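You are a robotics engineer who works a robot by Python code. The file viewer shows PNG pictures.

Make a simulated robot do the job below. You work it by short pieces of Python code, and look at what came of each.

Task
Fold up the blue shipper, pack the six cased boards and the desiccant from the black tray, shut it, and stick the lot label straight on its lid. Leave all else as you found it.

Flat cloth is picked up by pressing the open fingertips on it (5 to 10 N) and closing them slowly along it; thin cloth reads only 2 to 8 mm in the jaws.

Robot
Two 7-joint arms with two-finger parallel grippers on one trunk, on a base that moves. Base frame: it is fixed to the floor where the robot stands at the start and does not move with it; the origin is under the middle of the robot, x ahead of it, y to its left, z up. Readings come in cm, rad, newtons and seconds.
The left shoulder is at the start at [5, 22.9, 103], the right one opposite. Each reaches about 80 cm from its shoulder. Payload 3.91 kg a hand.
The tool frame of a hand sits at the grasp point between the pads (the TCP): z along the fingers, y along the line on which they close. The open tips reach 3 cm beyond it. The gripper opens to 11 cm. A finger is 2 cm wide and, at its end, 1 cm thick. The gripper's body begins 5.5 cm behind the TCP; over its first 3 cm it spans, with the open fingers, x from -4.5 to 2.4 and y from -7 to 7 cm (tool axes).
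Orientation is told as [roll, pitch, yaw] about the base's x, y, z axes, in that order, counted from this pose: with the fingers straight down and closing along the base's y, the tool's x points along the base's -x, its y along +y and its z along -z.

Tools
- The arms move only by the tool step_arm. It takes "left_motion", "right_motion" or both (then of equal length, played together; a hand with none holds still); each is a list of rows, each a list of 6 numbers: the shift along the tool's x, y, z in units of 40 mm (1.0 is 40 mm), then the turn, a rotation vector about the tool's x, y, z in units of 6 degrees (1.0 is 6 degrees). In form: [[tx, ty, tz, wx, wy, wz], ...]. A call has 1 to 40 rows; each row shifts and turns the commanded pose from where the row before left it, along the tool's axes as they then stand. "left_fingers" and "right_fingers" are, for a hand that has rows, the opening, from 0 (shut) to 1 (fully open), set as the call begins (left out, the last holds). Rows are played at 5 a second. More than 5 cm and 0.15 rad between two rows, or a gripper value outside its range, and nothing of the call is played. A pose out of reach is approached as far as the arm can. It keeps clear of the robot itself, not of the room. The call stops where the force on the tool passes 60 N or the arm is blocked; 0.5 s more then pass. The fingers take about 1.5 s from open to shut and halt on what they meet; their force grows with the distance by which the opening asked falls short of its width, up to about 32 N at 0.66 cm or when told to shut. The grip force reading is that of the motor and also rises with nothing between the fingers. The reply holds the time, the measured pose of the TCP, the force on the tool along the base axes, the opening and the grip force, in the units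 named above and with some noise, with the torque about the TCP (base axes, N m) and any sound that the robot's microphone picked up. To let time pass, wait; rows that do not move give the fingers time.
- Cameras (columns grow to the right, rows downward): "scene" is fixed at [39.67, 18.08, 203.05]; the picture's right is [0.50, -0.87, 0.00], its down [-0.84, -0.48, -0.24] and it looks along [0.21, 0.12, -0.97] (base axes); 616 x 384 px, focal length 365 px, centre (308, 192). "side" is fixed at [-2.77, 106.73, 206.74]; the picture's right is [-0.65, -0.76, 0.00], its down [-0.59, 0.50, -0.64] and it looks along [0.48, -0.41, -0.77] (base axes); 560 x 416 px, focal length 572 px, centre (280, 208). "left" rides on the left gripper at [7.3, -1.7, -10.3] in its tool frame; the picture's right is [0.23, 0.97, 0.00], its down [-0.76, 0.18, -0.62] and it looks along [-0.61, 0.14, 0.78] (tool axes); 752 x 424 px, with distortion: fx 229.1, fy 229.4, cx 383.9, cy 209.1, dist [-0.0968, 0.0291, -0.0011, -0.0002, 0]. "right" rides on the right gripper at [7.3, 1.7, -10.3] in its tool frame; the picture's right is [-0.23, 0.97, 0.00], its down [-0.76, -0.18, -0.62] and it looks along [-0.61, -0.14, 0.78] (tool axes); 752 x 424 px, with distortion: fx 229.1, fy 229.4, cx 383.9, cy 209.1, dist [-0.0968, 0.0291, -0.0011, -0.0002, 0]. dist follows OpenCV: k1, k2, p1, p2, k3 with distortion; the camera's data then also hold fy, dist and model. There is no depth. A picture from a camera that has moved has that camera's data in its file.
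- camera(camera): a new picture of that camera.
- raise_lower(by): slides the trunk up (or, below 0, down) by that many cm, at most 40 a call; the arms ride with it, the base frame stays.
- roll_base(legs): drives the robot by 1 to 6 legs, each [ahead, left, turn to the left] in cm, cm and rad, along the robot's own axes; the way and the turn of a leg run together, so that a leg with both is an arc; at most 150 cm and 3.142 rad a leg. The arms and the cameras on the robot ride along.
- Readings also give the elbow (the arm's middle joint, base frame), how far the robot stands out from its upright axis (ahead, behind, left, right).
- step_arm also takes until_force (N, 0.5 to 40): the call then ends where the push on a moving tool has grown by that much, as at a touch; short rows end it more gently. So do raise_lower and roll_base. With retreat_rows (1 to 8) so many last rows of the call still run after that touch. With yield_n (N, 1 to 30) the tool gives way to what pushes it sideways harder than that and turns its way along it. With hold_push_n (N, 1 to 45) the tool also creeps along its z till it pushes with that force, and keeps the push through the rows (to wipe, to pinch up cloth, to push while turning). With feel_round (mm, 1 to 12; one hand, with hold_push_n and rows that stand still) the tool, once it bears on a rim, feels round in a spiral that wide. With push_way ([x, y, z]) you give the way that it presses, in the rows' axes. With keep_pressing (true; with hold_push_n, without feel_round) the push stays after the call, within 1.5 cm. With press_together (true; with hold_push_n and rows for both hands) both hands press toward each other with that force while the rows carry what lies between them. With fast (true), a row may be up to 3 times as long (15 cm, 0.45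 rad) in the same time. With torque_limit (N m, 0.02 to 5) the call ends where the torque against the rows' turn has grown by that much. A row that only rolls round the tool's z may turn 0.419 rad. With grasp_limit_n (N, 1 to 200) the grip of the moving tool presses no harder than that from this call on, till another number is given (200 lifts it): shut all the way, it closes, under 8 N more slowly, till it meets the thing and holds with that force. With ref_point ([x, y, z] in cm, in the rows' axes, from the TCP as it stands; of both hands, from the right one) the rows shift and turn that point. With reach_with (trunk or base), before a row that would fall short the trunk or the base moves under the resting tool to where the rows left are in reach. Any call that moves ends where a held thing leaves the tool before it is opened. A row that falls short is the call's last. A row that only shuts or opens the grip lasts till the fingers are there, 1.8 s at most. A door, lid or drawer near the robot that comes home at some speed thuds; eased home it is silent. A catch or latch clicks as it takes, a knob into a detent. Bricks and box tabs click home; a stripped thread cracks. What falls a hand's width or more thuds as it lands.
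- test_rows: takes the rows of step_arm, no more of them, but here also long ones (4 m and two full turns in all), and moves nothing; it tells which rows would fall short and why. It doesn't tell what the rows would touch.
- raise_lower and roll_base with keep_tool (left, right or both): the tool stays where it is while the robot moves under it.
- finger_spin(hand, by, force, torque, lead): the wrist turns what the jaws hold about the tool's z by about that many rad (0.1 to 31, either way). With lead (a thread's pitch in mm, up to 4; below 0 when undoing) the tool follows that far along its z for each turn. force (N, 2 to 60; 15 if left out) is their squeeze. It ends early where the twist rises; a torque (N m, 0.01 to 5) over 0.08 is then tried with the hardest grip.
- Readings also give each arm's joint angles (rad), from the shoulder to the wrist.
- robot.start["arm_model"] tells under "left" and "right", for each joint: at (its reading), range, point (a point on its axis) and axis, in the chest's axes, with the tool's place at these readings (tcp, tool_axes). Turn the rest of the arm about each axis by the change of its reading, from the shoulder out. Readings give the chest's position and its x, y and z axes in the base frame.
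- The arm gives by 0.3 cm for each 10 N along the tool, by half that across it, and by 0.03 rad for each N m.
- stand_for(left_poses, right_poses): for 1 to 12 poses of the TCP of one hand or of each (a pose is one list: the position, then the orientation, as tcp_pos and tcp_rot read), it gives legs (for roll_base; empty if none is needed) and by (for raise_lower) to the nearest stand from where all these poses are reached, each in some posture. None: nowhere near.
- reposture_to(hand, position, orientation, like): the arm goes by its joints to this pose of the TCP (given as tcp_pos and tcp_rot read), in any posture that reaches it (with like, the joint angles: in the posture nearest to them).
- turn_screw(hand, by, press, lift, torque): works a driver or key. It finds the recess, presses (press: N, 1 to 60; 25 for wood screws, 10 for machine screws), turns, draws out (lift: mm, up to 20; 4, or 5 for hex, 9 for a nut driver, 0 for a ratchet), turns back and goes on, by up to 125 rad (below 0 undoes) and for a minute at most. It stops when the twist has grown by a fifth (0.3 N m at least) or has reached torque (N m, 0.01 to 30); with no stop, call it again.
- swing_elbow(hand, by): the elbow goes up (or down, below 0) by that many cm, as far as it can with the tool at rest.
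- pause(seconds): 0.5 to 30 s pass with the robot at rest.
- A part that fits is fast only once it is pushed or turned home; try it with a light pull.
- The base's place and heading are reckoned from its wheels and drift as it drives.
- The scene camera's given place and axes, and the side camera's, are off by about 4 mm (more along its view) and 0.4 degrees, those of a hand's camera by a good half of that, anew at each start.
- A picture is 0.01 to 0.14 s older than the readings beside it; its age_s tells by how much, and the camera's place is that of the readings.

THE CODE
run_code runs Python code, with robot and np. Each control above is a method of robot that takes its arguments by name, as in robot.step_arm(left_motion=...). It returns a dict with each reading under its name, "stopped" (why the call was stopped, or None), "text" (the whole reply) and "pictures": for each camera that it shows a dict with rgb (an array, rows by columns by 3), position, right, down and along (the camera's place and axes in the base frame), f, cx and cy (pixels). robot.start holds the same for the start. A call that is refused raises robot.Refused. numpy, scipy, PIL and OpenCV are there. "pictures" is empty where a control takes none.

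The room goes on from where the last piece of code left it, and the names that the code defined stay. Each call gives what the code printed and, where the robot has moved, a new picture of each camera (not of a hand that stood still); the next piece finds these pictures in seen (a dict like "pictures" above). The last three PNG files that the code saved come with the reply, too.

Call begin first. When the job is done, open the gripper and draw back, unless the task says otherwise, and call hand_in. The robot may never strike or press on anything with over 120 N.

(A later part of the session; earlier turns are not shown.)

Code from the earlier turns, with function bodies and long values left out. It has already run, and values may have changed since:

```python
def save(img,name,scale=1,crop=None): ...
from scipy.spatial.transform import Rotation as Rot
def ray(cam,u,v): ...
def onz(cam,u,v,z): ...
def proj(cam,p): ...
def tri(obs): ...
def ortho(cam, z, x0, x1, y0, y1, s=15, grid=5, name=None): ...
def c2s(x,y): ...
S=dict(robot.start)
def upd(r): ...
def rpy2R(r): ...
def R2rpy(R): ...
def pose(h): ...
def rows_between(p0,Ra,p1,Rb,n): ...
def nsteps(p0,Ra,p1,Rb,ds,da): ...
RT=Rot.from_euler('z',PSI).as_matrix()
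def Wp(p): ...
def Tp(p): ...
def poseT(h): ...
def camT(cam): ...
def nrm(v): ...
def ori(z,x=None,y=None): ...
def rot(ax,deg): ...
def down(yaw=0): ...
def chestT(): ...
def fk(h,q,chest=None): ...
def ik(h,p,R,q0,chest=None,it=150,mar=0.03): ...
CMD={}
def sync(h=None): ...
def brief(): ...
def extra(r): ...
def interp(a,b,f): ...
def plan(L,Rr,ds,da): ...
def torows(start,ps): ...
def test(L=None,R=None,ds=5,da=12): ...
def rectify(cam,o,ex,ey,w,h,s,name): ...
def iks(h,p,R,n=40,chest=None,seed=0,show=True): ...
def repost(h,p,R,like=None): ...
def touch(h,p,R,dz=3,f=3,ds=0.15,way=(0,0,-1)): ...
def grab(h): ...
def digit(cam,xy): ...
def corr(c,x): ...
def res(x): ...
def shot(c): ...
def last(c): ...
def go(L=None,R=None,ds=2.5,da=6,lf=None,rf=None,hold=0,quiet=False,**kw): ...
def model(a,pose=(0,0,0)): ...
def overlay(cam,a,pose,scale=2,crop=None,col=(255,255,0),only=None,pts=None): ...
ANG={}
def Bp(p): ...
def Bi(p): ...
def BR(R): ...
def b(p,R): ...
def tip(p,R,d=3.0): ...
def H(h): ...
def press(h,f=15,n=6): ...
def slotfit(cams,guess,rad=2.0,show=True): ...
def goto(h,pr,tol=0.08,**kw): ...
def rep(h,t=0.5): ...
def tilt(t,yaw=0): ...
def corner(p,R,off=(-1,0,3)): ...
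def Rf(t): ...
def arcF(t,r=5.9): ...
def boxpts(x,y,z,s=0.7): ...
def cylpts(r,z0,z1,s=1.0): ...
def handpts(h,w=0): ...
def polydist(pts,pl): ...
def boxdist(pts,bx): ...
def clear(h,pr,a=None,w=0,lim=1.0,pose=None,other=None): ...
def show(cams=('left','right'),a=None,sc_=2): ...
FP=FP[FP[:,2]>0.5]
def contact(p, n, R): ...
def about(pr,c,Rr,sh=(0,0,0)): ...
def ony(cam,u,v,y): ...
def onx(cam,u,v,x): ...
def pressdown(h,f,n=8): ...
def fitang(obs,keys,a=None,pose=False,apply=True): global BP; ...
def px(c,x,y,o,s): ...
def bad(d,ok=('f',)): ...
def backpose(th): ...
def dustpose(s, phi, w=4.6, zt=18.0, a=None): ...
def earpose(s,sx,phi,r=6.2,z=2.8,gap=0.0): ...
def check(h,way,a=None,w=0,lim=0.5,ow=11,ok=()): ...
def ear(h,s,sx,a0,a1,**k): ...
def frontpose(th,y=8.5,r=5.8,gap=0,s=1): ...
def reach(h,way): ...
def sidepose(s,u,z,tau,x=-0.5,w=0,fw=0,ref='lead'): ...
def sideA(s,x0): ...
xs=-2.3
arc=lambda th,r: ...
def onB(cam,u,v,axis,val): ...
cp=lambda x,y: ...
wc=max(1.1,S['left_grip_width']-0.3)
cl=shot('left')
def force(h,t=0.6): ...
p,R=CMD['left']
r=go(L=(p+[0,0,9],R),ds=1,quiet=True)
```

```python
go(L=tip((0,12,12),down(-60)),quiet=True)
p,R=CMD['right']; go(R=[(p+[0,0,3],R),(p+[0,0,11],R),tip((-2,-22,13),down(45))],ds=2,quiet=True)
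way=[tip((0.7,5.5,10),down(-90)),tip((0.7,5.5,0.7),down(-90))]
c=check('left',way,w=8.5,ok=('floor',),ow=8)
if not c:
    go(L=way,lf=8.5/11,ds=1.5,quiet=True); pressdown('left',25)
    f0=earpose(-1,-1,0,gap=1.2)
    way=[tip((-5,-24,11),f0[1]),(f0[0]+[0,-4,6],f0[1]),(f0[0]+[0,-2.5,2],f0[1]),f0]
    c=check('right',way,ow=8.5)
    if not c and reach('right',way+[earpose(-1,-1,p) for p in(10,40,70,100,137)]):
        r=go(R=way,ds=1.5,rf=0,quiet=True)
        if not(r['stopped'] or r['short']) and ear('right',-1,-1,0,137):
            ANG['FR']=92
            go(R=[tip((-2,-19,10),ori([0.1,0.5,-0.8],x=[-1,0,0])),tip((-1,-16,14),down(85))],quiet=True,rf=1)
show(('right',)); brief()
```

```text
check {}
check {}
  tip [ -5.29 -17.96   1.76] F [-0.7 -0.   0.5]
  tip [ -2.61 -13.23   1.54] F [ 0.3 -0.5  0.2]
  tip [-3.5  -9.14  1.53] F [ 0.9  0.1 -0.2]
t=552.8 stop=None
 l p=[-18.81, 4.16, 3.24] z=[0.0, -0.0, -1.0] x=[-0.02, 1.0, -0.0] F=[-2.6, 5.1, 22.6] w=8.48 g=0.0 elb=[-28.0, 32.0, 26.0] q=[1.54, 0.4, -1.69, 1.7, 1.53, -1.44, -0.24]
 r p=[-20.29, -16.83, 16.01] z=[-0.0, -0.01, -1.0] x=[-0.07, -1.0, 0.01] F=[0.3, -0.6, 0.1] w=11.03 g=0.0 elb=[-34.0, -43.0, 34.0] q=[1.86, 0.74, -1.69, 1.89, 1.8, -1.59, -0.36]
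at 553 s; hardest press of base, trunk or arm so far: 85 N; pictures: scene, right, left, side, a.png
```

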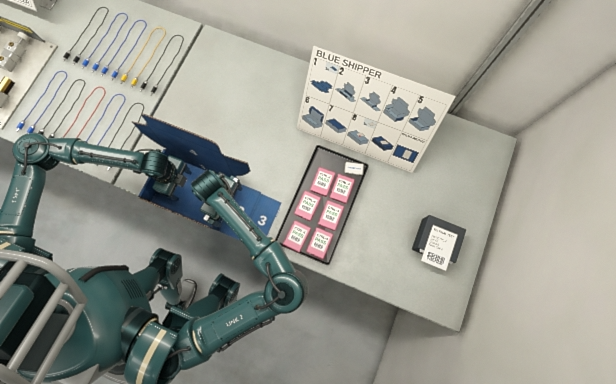

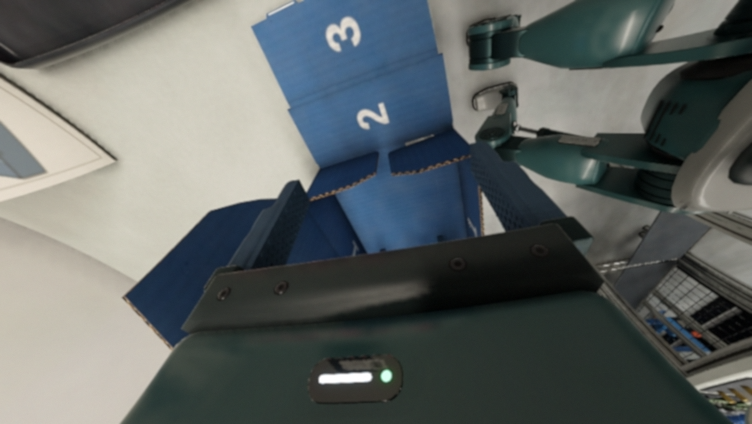

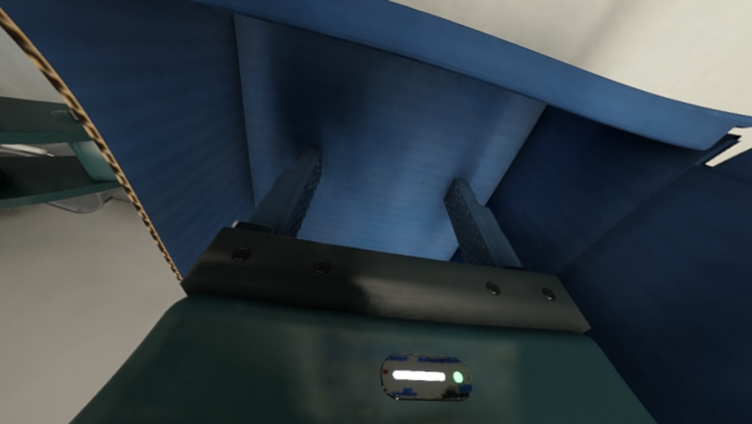

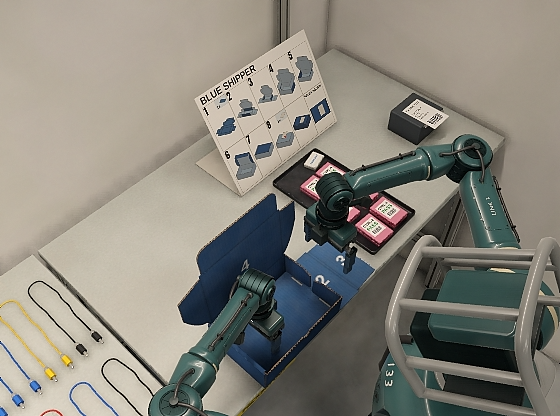

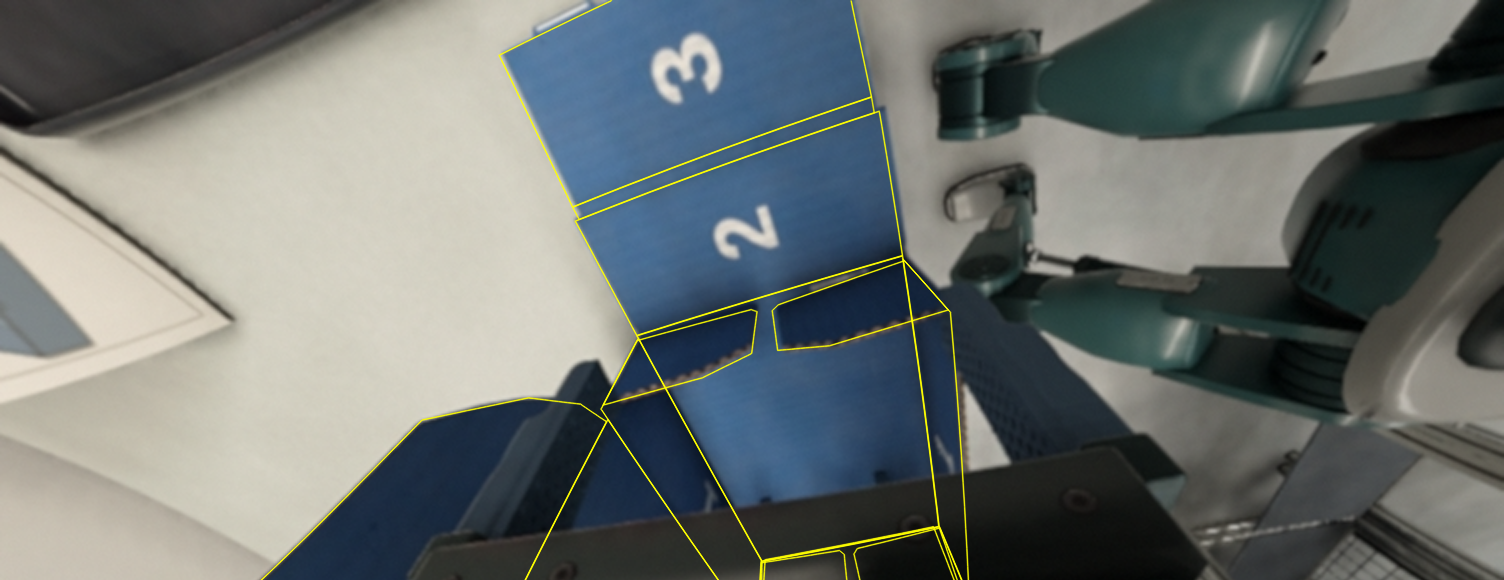

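```python
_go2=go
def go(L=None,R=None,**kw):
    for h,w in(('left',L),('right',R)):
        if w is None or w is CMD[h]: continue
        p,Rm=poseT(h)
        if np.linalg.norm(S[h+'_ft_force'])<2.5 and (np.linalg.norm(p-CMD[h][0])>0.22 or Rot.from_matrix(Rm.T@CMD[h][1]).magnitude()>0.015): sync(h)
    return _go2(L=L,R=R,**kw)
ANG.update(FR=93,BR=89)
go(R=tip((0,-22,14),down(80)),quiet=True)
p,R=CMD['left']
go(L=(p+np.array([-1.5,2.6,0]),rot('z',-3.5)@R),ds=0.3,da=0.5,hold_push_n=25,keep_pressing=True,quiet=True,hold=2)
brief(); cr=shot('right'); ortho(cr,0.3,-34,-8,-36,-6,s=26,grid=2,name='a.png');
```

```text
t=557.4 stop=None
 l p=[-20.11, 6.32, 3.25] z=[0.0, -0.02, -1.0] x=[0.04, 1.0, -0.02] F=[3.7, -7.9, 24.4] w=8.49 g=0.0 elb=[-29.0, 35.0, 26.0] q=[1.54, 0.49, -1.69, 1.81, 1.51, -1.43, -0.29]
 r p=[-19.02, -22.55, 16.68] z=[-0.0, 0.0, -1.0] x=[-0.16, -0.99, -0.0] F=[0.2, 0.4, -1.0] w=11.03 g=0.1 elb=[-37.0, -46.0, 33.0] q=[1.87, 0.87, -1.68, 1.86, 1.79, -1.64, -0.44]
at 557 s; hardest press of base, trunk or arm so far: 85 N; pictures: scene, right, left, side, a.png
```

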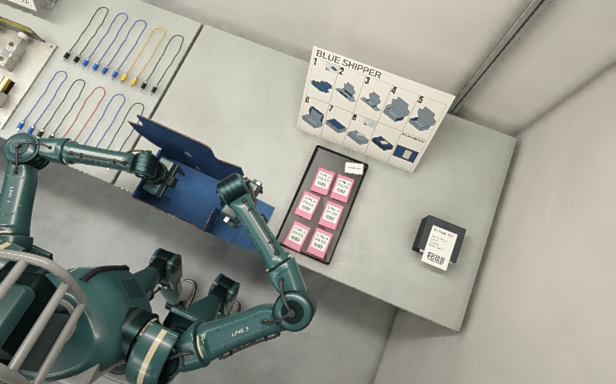

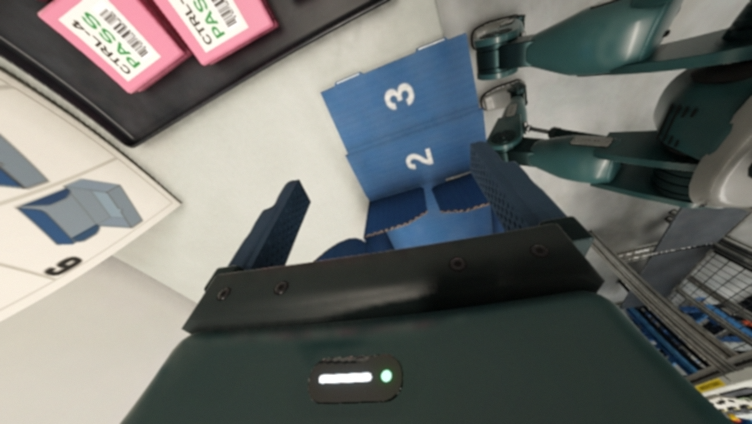

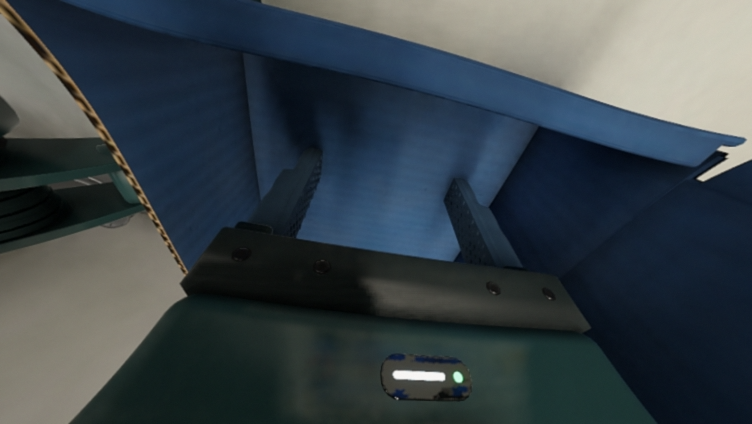

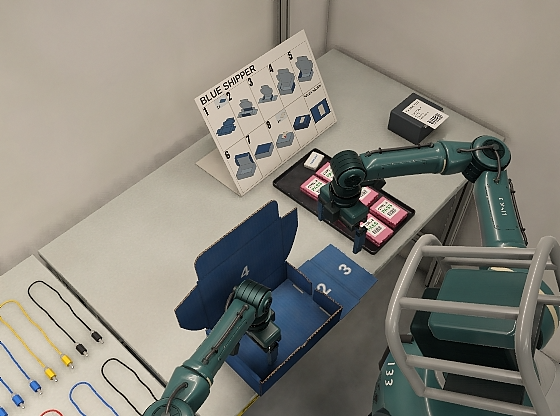

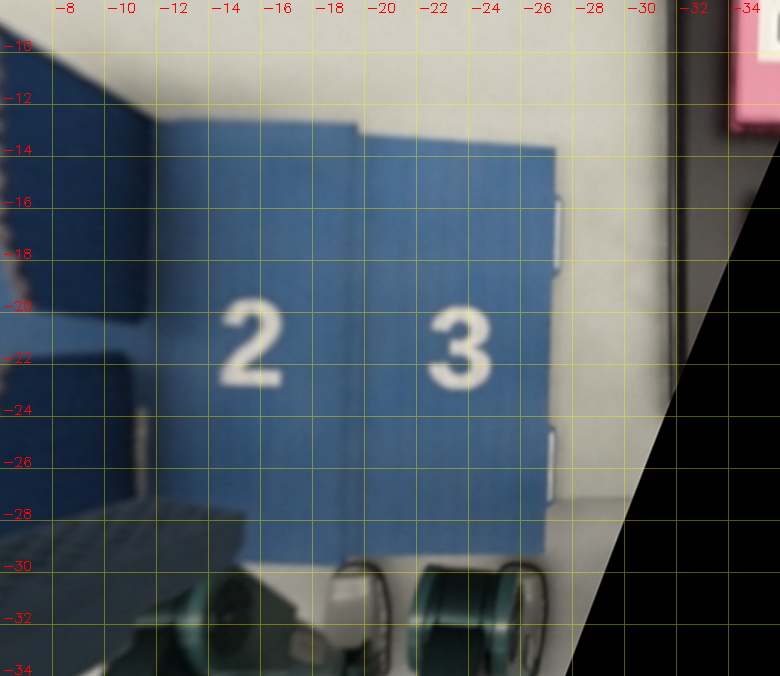

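```python
p,R=CMD['left']; go(L=(p+np.array([0.0,0.0,0]),R),hold=3,hold_push_n=27,keep_pressing=True,quiet=True); print(S['left_ft_force'])
BP=[-20.69,0.92,-1.65]
cr=shot('right'); cl=shot('left'); save(overlay(cr,ANG,BP,2,(0,0,752,290)),'a.png')
def sideA(s,x0):
    return [sidepose(s,17.8,3,30,x0-1.5,fw=0.3),sidepose(s,17.3,-2.6,30,x0,fw=0.3),sidepose(s,13.9,-2.6,30,x0,fw=0.3),sidepose(s,13.4,2.3,38,x0,fw=0.25),
      sidepose(s,*arc(25,13.3),42,x0+0.5,fw=0.15),sidepose(s,*arc(40,13.0),42,x0+1.2,fw=0.1),sidepose(s,*arc(52,12.4),40,-4.3,fw=0.05),sidepose(s,*arc(65,11.8),33,-2.6),sidepose(s,*arc(80,11.4),25,-1.2),sidepose(s,*arc(92,11.2),18,-0.8),sidepose(s,-1.7,10.9,16,-0.8)]
WA=sideA(-1,-7.3); okk=True
for pr,th in zip(WA,(0,0,0,12,20,32,44,57,72,84,88)):
    c=clear('right',pr,{'R':th,'Rs':min(th,10),'Ri':min(th,10)},lim=0.8,other=(CMD['left'],8.5)); print(np.round(pr[0],1),c,'tipX',np.round((FP@pr[1].T+pr[0])[:,0].max(),1)); okk&=not bad(c)
way=[tip((-6,-27,12),down(20)),WA[0]]
if okk and not check('right',way,ow=8.5) and reach('right',way+WA[1:]):
    go(R=way,rf=0,quiet=True)
    r=go(R=WA[1:3],ds=0.8,quiet=True,until_force=6); rep('right')
    for pr in WA[3:7]:
        if r['stopped'] or r['short']: break
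        r=go(R=pr,ds=0.8,da=4,quiet=True,until_force=10); rep('right')
    ANG.update(R=44,Rs=12,Ri=12); cr=shot('right'); save(overlay(cr,ANG,BP,2,(0,0,752,290)),'b.png')
```

```text
[4.2, -7.5, 25.5]
[-31.3 -31.6   5. ] {} tipX -29.4
[-29.8 -31.2  -0.6] {} tipX -27.9
[-29.7 -27.8  -0.6] {'f+/Ri': -0.1} tipX -27.8
[-29.5 -27.6   4. ] {} tipX -27.8
[-28.7 -26.4   7.3] {'f+/Ri': 0.3} tipX -27.2
[-27.8 -24.3  10.1] {'f+/Ri': -0.1} tipX -26.4
[-25.8 -22.   11.6] {'f+/Ri': -0.1, 'f-/Ri': 0.7} tipX -24.6
[-23.9 -19.2  12.8] {'f+/Ri': -0.1, 'f-/Ri': 0.6} tipX -22.8
[-22.4 -15.9  13.7] {'f+/Ri': -0.1, 'f-/Ri': 0.4} tipX -21.3
[-21.9 -13.3  13.9] {'f+/Ri': -0.1, 'f-/Ri': 0.3} tipX -20.8
[-21.9 -11.9  13.5] {'f+/Ri': -0.1, 'f-/Ri': -0.0} tipX -20.8
check {}
  tip [ -7.89 -27.5   -2.97] F [-0.1 -1.4  0.1]
  tip [ -7.25 -26.78   1.79] F [-0.5 -0.1 -1. ]
  tip [ -6.69 -25.42   5.09] F [-2.1 -0.9  0. ]
  tip [ -5.95 -23.3    7.88] F [-0.2 -0.6 -0.2]
  tip [ -4.18 -21.16   9.36] F [-1.4 -1.5  0.5]
at 577 s; hardest press of base, trunk or arm so far: 85 N; pictures: scene, right, side, a.png, b.png
```

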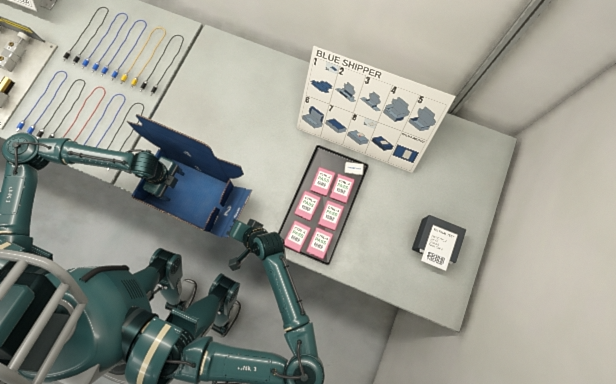

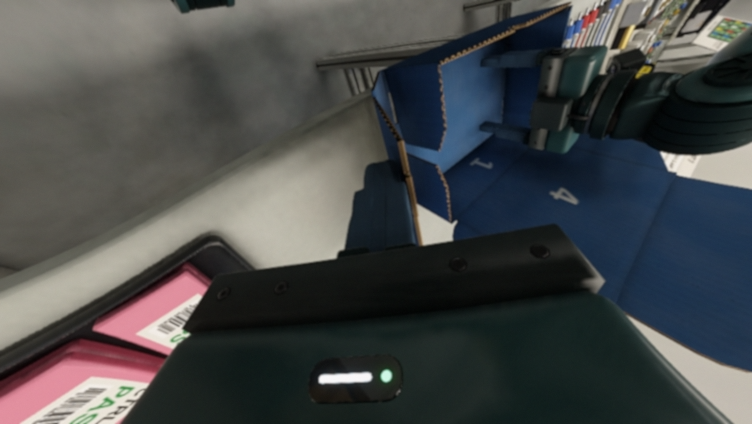

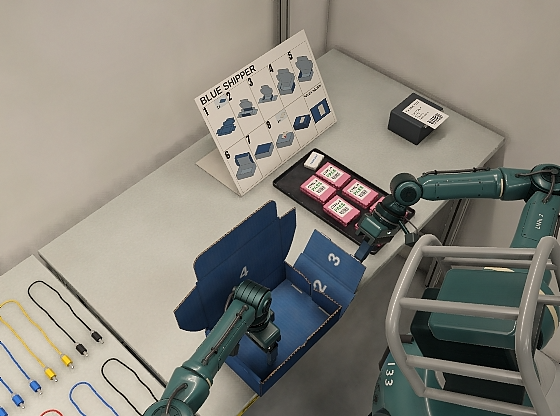

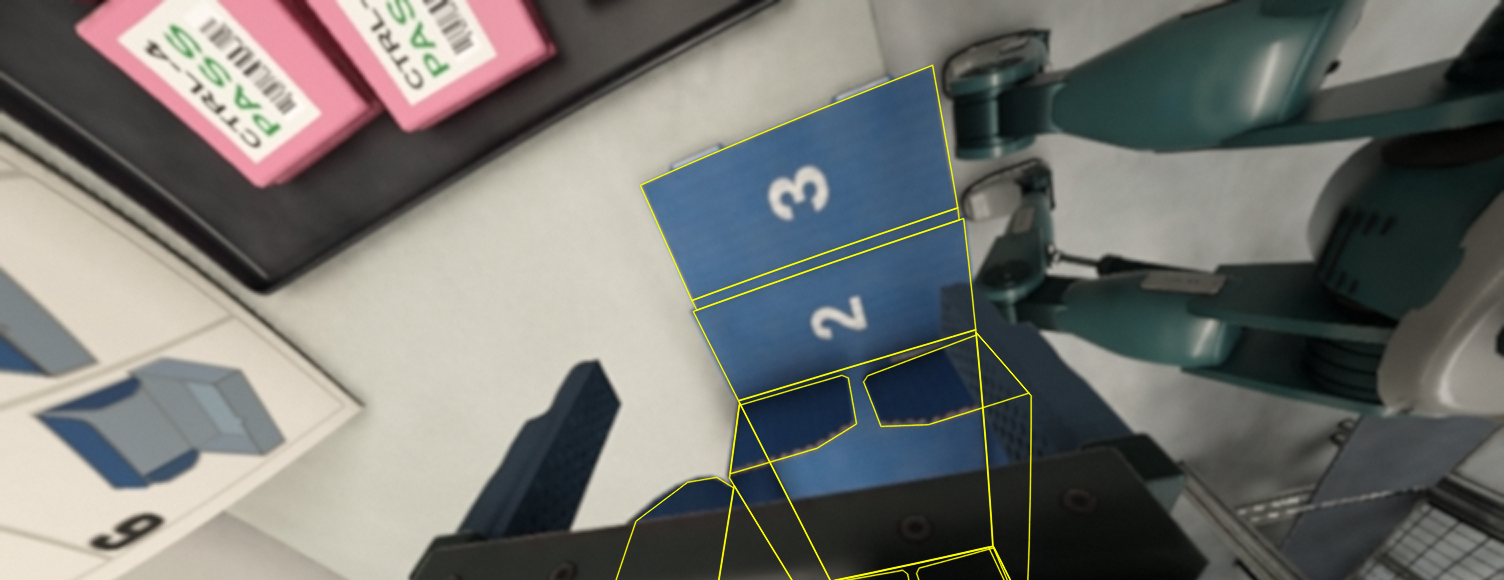

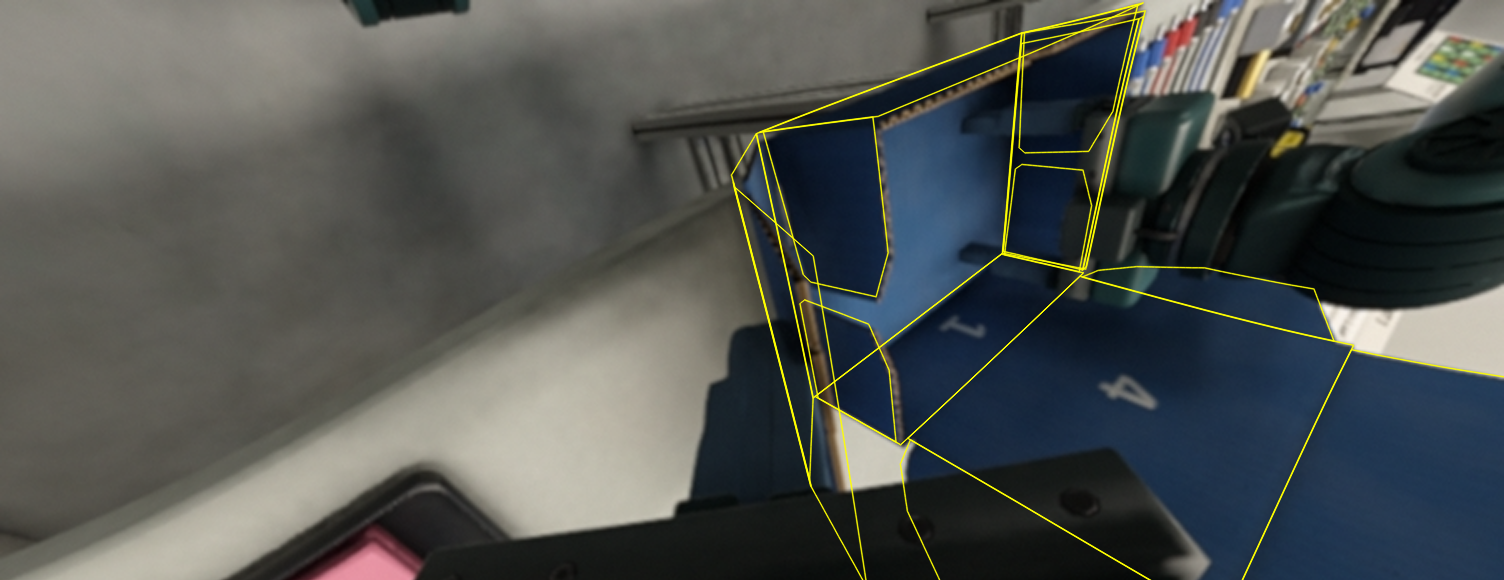

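```python
BP=[-20.6,1.0,-1.3]; WA=sideA(-1,-7.3); xs=-0.8; W=3.6
for pr in WA[7:]:
    r=go(R=pr,ds=0.8,da=4,quiet=True,until_force=12); rep('right')
    if r['stopped'] or r['short']: break
else:
    ANG.update(R=88,Rs=15,Ri=15); cr=shot('right'); save(overlay(cr,ANG,BP,2,(0,0,752,290)),'a.png')
    for pr in [sidepose(-1,-3.0,10.0,16,xs,W),sidepose(-1,-3.7,8.9,16,xs,W),sidepose(-1,-3.9,7.8,15,xs,W)]:
        r=go(R=pr,ds=0.4,da=4,rf=W/11,quiet=True,hold=1); rep('right')
        if r['stopped'] or r['short']: break
    ANG.update(R=88,Rs=45,Ri=45); cr=shot('right'); save(overlay(cr,ANG,BP,2,(0,0,752,290)),'b.png')
```

```text
tip [ -2.67 -18.63  10.27] F [ 0.2 -1.  -0.6]
  tip [ -1.13 -15.73  10.95] F [-0.3 -1.  -0.7]
  tip [ -0.79 -13.38  11.05] F [-0.1 -0.2 -0.1]
  tip [ -0.7 -12.1  10.6] F [-0.1 -3.2  1.6]
  tip [ -0.7  -12.52   9.57] F [0.7 1.4 4.7]
  tip [ -0.77 -11.68   8.36] F [ 0.9 -0.2  4.6]
  tip [ -0.74 -11.46   7.37] F [1.2 0.6 4.1]
at 590 s; hardest press of base, trunk or arm so far: 85 N; pictures: scene, right, side, a.png, b.png
```

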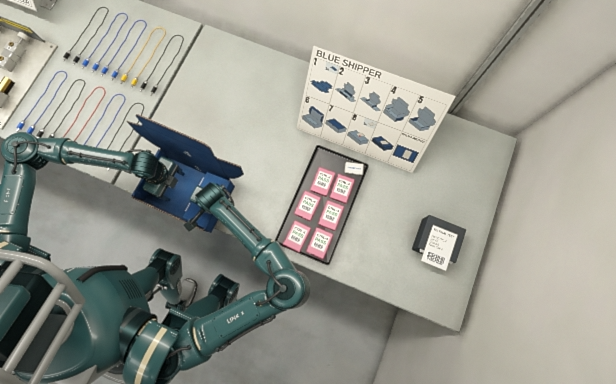

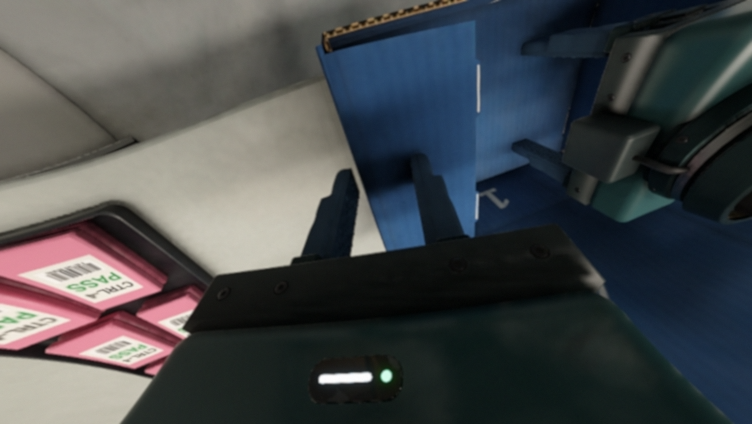

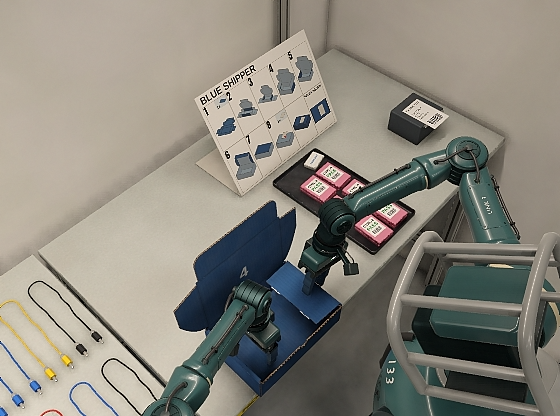

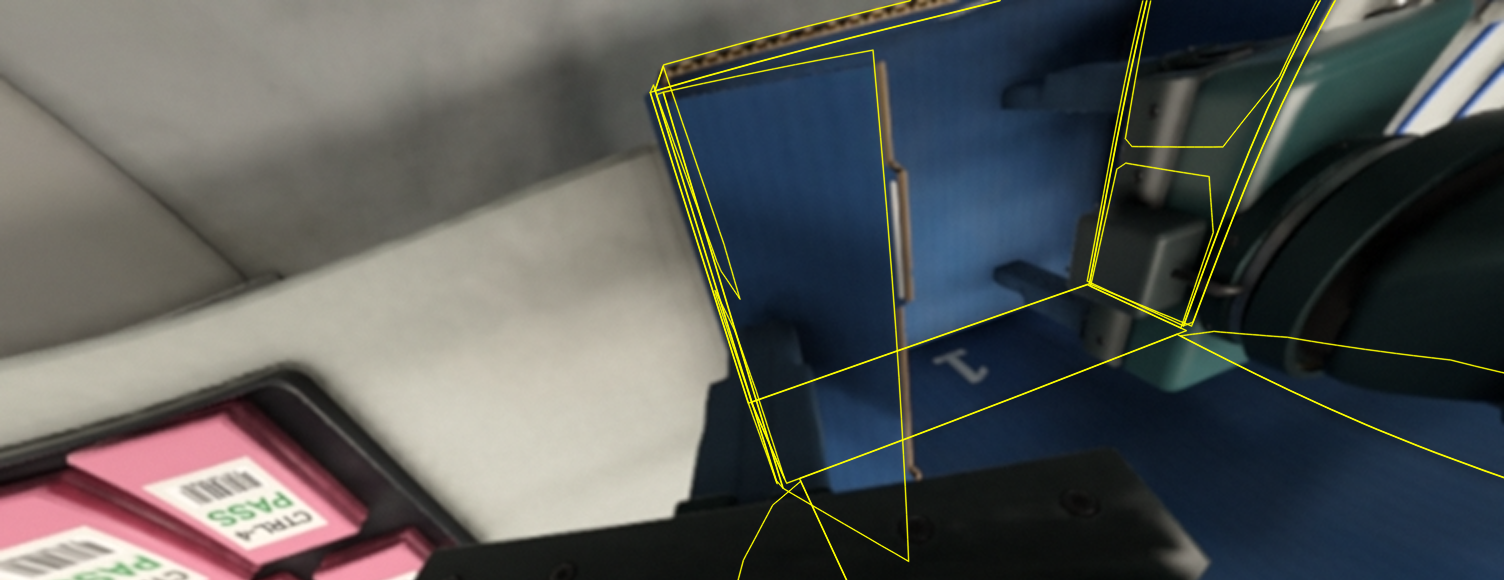

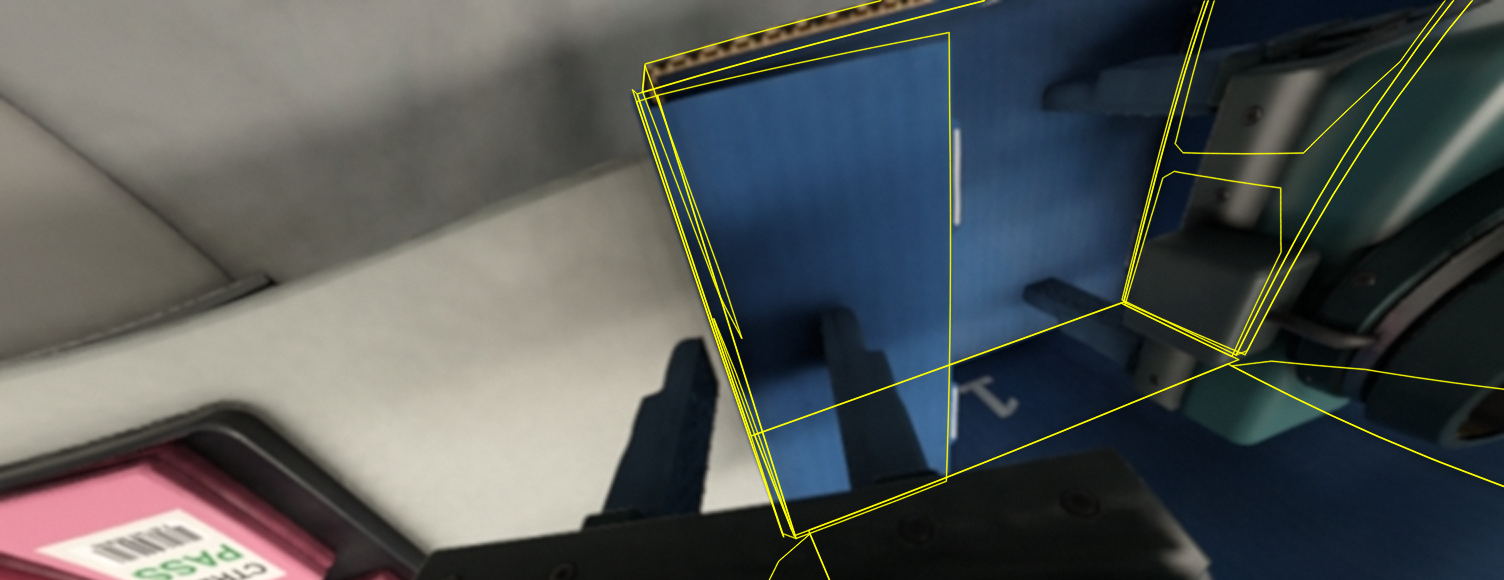

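```python
okk=True
for z,tau,u in ((5.8,10,0.5),(4.8,5,0.4),(3.8,2,0.35),(2.6,0,0.3)):
    pr=sidepose(-1,u,z,tau,xs,W,ref='pad')
    c=bad(clear('right',pr,{'R':90,'Rs':70,'Ri':70},w=W,lim=0.5,other=(CMD['left'],8.5)))
    if c: print(c)
    r=go(R=pr,ds=0.4,da=3,quiet=True,until_force=15); rep('right')
    if r['stopped'] or r['short']: okk=False; break
if okk:
    r=go(R=sidepose(-1,0.28,2.6,0,xs,2.6,ref='pad'),ds=0.15,rf=2.3/11,quiet=True,hold=2); rep('right'); print(S['right_grip_width'],S['right_grip_force'])
    r=go(R=sidepose(-1,0.45,2.6,0,xs,3.4,ref='pad'),ds=0.15,rf=3.4/11,quiet=True,hold=2); rep('right')
    r=go(R=sidepose(-1,0.45,1.05,0,xs,3.4,ref='pad'),ds=0.2,quiet=True,until_force=10); rep('right')
    cr=shot('right'); save(cr['rgb'],'a.png',4,(240,10,460,270))
```

```text
tip [ -0.74 -11.55   6.32] F [0.7 0.7 2.9]
  tip [ -0.83 -11.22   5.09] F [0.8 2.3 4. ]
  tip [ -0.65 -11.32   4.06] F [1.2 2.5 2.9]
  tip [ -0.88 -11.21   2.72] F [0.8 1.2 2.6]
  tip [ -0.8  -11.81   2.65] F [-2.1  2.   0.7]
2.47 10.3
  tip [ -0.72 -11.55   2.64] F [0.8 1.7 1.7]
  tip [ -0.76 -11.55   1.03] F [0.5 0.5 1.4]
at 602 s; hardest press of base, trunk or arm so far: 85 N; pictures: scene, right, side, a.png
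```

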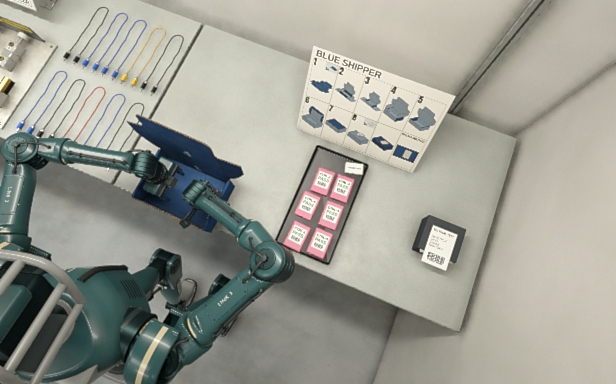

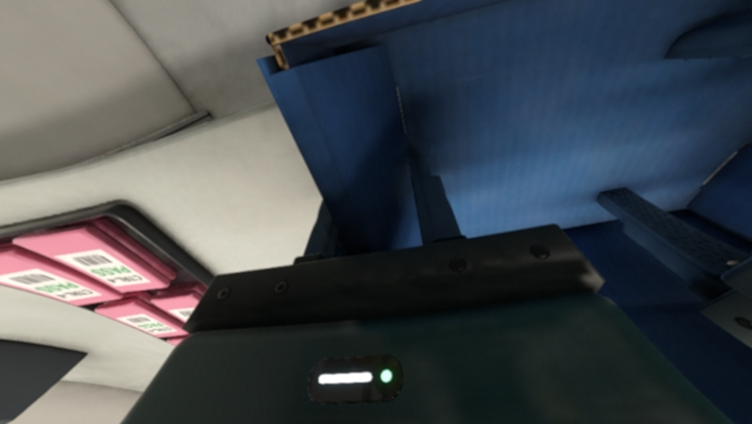

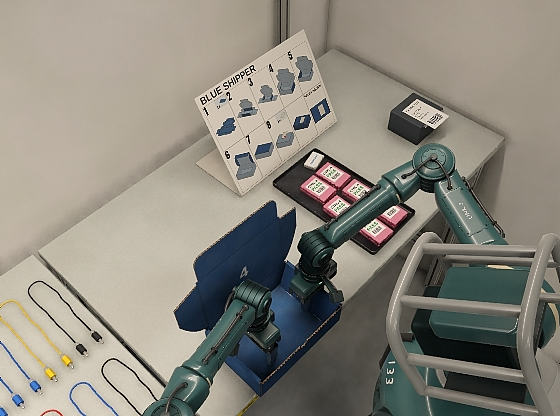

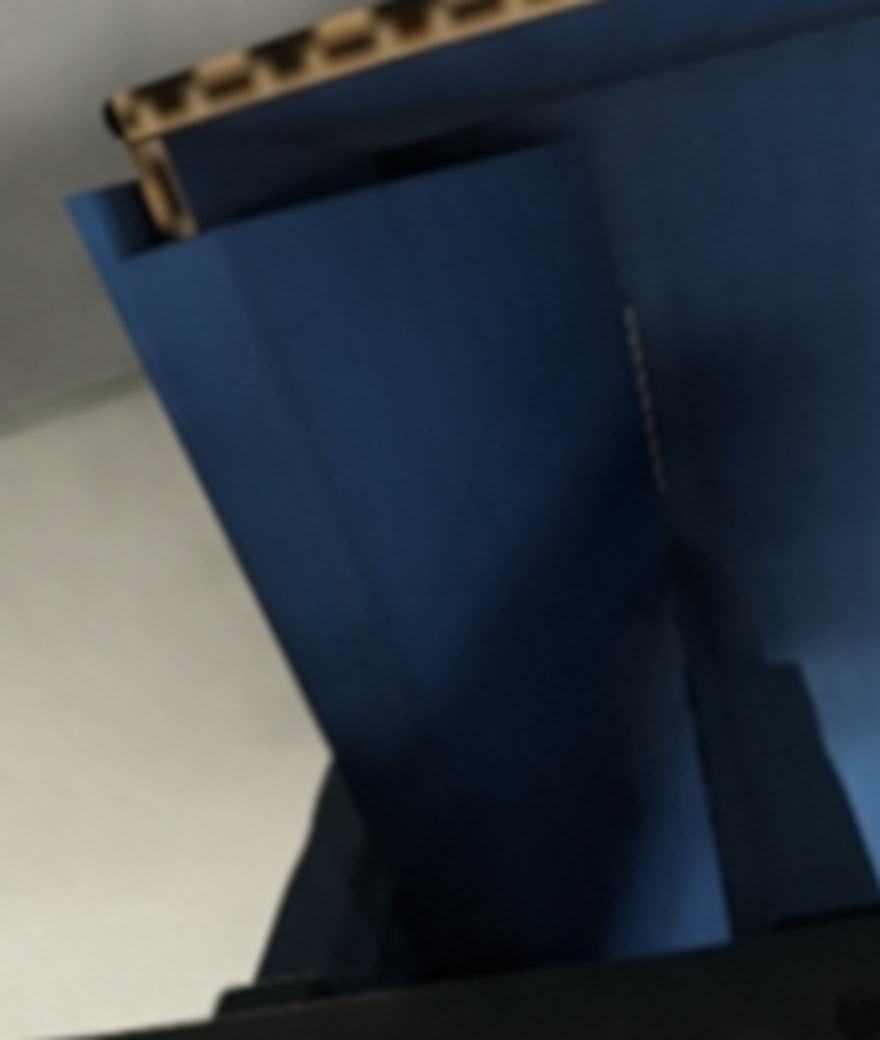

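```python
for w,wc in ((2.7,2.7),(2.1,2.3),(1.5,1.9)):
    r=go(R=sidepose(-1,0.25,1.05,0,xs,wc,ref='pad'),ds=0.15,rf=w/11,quiet=True,hold=2); rep('right'); print(S['right_grip_width'],S['right_grip_force'])
r=go(R=sidepose(-1,0.25,1.05,0,xs,1.2,ref='pad'),ds=0.1,rf=0,quiet=True,hold=6); rep('right'); print(S['right_grip_width'],S['right_grip_force'])
if S['right_grip_width']<1.2:
    sync('right'); r=go(R=CMD['right'],rf=4/11,quiet=True,hold=4); rep('right',2)
    p,R=CMD['right']; r=go(R=(p+[0,0,9],R),ds=1,quiet=True)
    go(R=tip((1,-9,11),down(0)),quiet=True)
ANG.update(R=90,Rs=90,Ri=90); show(('right',))
```

```text
tip [ -0.79 -11.45   1.02] F [-0.2  2.7  0.4]
2.88 6.0
  tip [ -0.84 -11.71   1.21] F [ 0.7  3.6 -0.1]
2.35 12.9
  tip [ -0.77 -12.     1.22] F [0.1 2.5 2.8]
1.85 17.8
  tip [ -0.87 -12.49   1.28] F [-2.7  0.1  0.6]
0.89 30.6
  !! heard: click, click
  tip [ -0.67 -12.6    1.21] F [-0.3 -0.1 -0.4]
at 616 s; hardest press of base, trunk or arm so far: 85 N; pictures: scene, right, side, a.png
```

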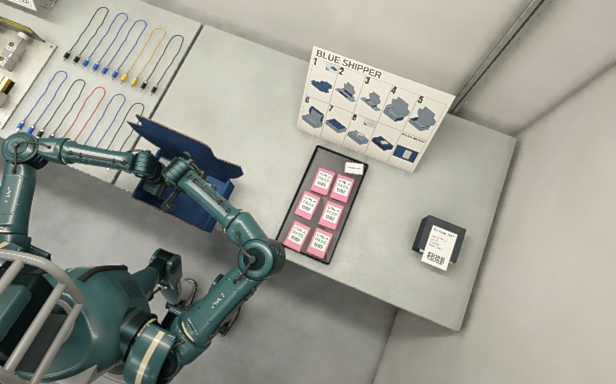

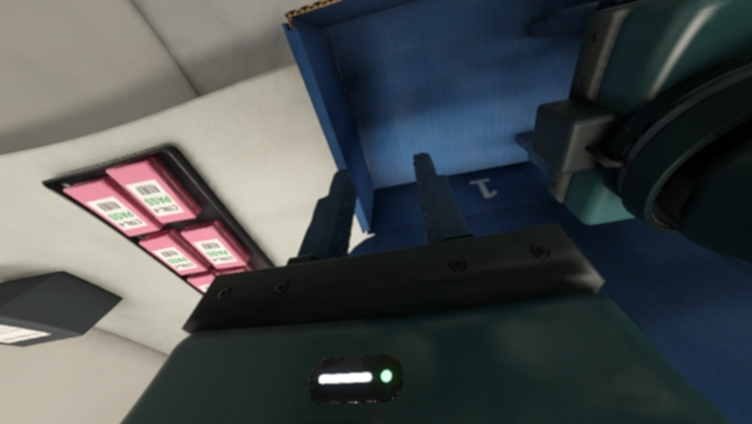

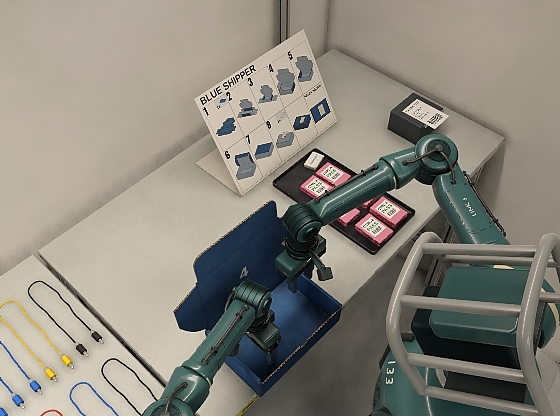

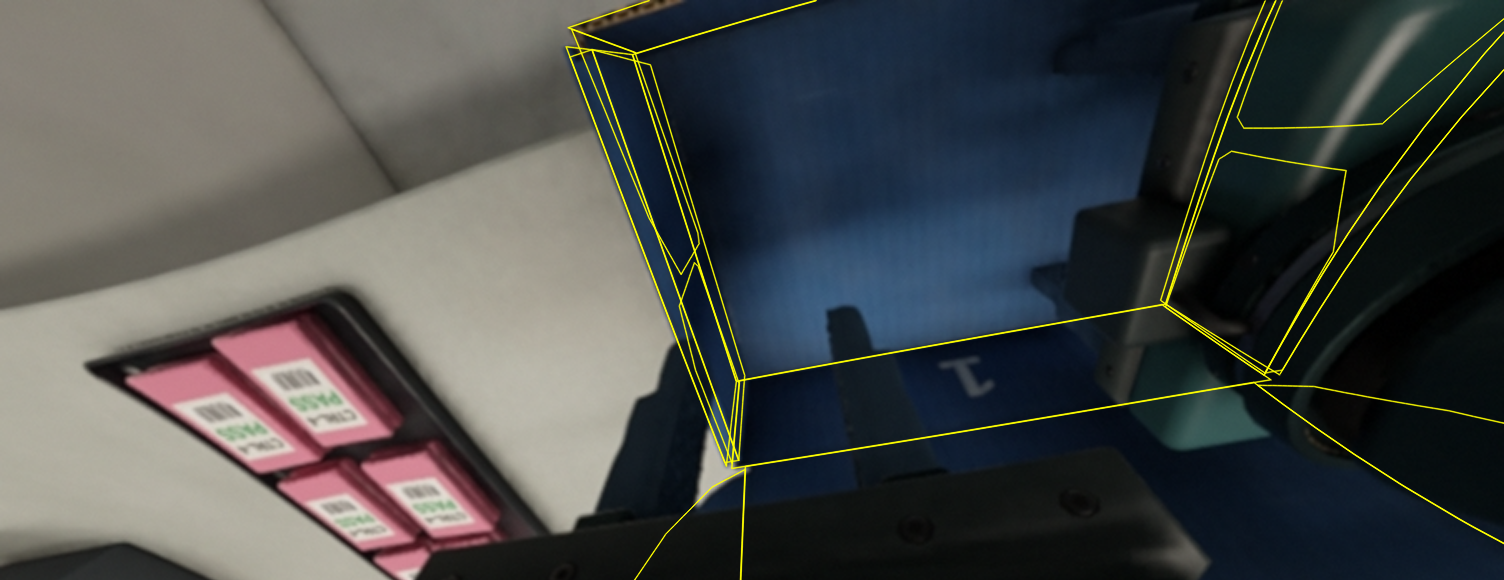

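```python
go(R=[tip((0,-20,14),down(0)),((-16,-42,18),down(0))],quiet=True,rf=1)
p,R=CMD['left']
go(L=(p+np.array([6.5,-7,0]),rot('z',1.3)@R),ds=0.6,hold_push_n=14,quiet=True,hold=2)
p1,_=CMD['left']; BP=[BP[0]+p1[0]-p[0],BP[1]+p1[1]-p[1],0]; print(BP)
p,R=CMD['left']; go(L=[(p+[0,0,3],R),(p+[-2,0,12],R)],ds=1.5,quiet=True)
show(('left',))
cr=shot('right'); ortho(cr,2.4,-26,14,-54,-28,s=28,grid=2,name='b.png'); brief()
```

```text
[np.float64(-14.584301175958775), np.float64(-5.3083965996463105), 0]
t=625.9 stop=None
 l p=[-15.74, -0.33, 14.65] z=[-0.01, -0.0, -1.0] x=[0.02, 1.0, -0.0] F=[1.0, 1.3, -0.4] w=8.54 g=0.1 elb=[-27.0, 27.0, 31.0] q=[1.69, 0.23, -1.54, 1.46, 1.69, -1.64, -0.35]
 r p=[-16.11, -41.96, 17.98] z=[0.01, 0.01, -1.0] x=[-1.0, 0.0, -0.0] F=[0.2, 0.5, 0.2] w=11.00 g=0.0 elb=[-44.0, -51.0, 33.0] q=[2.03, 1.15, -1.89, 1.54, 1.76, -1.67, 0.38]
at 626 s; hardest press of base, trunk or arm so far: 85 N; pictures: scene, right, left, side, a.png, b.png
```

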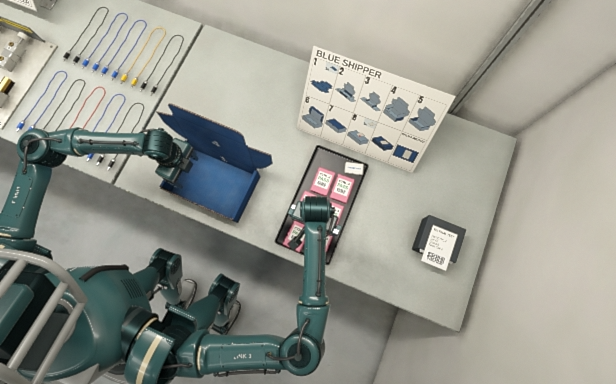

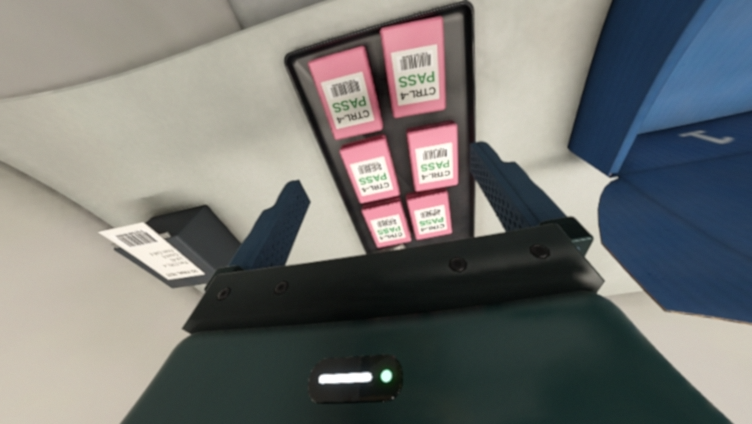

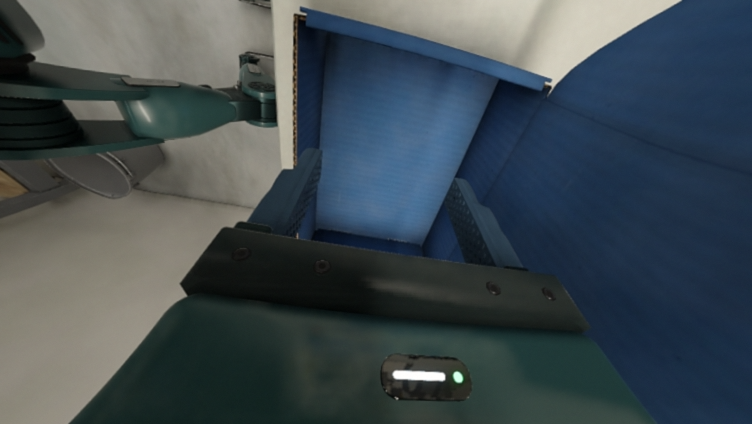

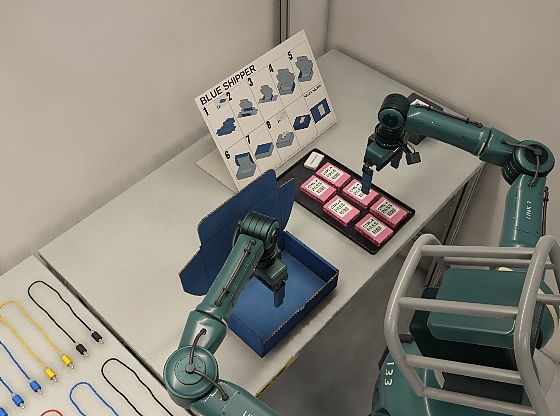

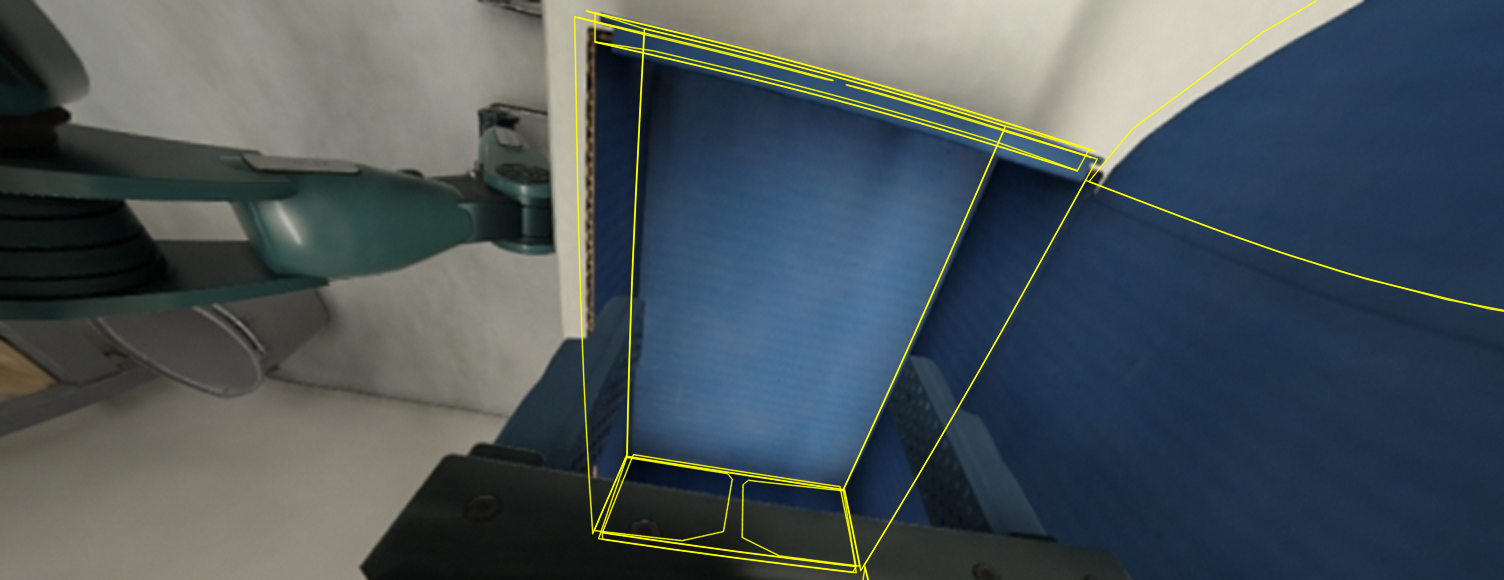

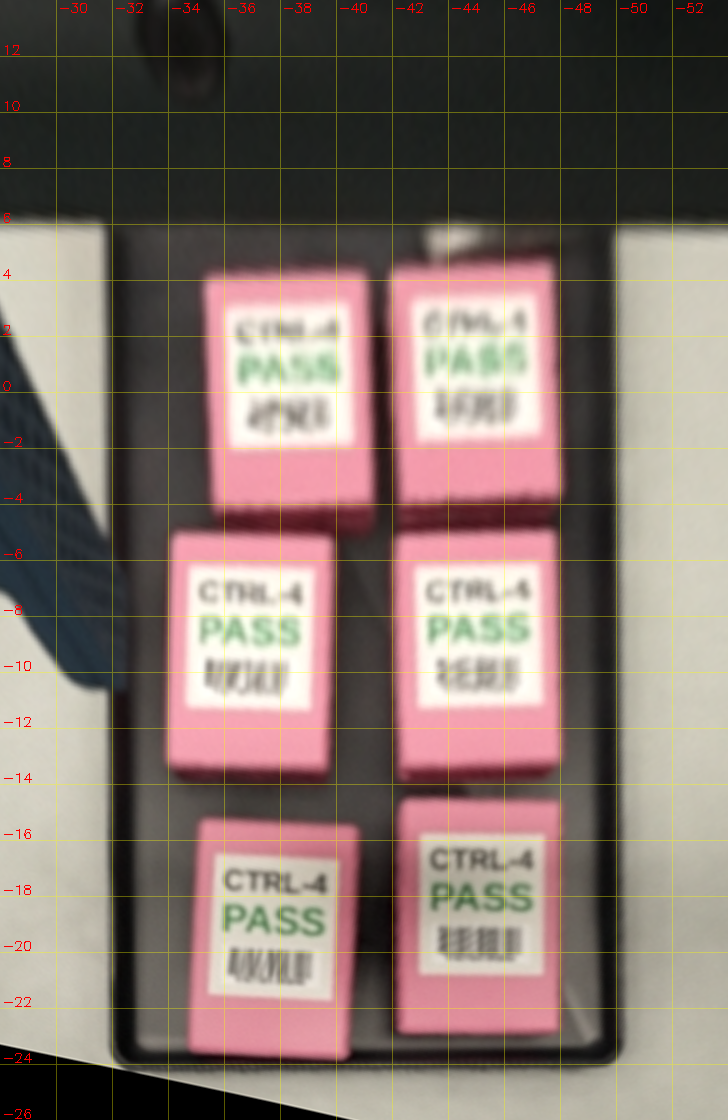

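```python
go(L=[((-22,14,20),down(-45)),((-26,34,20),down(0))],R=[((-20,-30,22),down(0))],quiet=True)
r=upd(robot.roll_base(legs=[[8,-15,0]])); extra(r); sync(); print(chestT()[0])
TV=[]
for p,R in (((-14,-41,16),down(0)),((2,-41,16),down(0)),((-4,-44,14),down(80)),((-6,-38,12),down(-60))):
    go(R=(p,R),quiet=True,da=8); robot.pause(seconds=0.5); TV.append(shot('right'))
go(R=((-8,-41,16),down(0)))
ims=[ortho(c,2.4,-26,14,-54,-28,s=14,grid=2) for c in TV]; save(np.hstack(ims),'a.png')
```

```text
[-54.62732385 -15.91249476  28.64      ]
t=646.8 stop=None
 l p=[-18.08, 19.02, 19.9] z=[0.01, 0.0, -1.0] x=[-1.0, -0.01, -0.01] F=[-0.5, 0.4, 0.3] w=8.54 g=0.1 elb=[-41.0, 37.0, 31.0] q=[1.8, 1.36, -1.48, 2.06, 1.76, -1.82, 0.73]
 r p=[-8.01, -41.13, 16.21] z=[0.0, 0.0, -1.0] x=[-1.0, 0.0, -0.0] F=[0.1, 0.4, 0.9] w=11.00 g=0.1 elb=[-29.0, -62.0, 35.0] q=[1.9, 0.91, -1.81, 1.76, 1.77, -1.55, 0.83]
at 647 s; hardest press of base, trunk or arm so far: 85 N; pictures: scene, right, left, side, a.png
```

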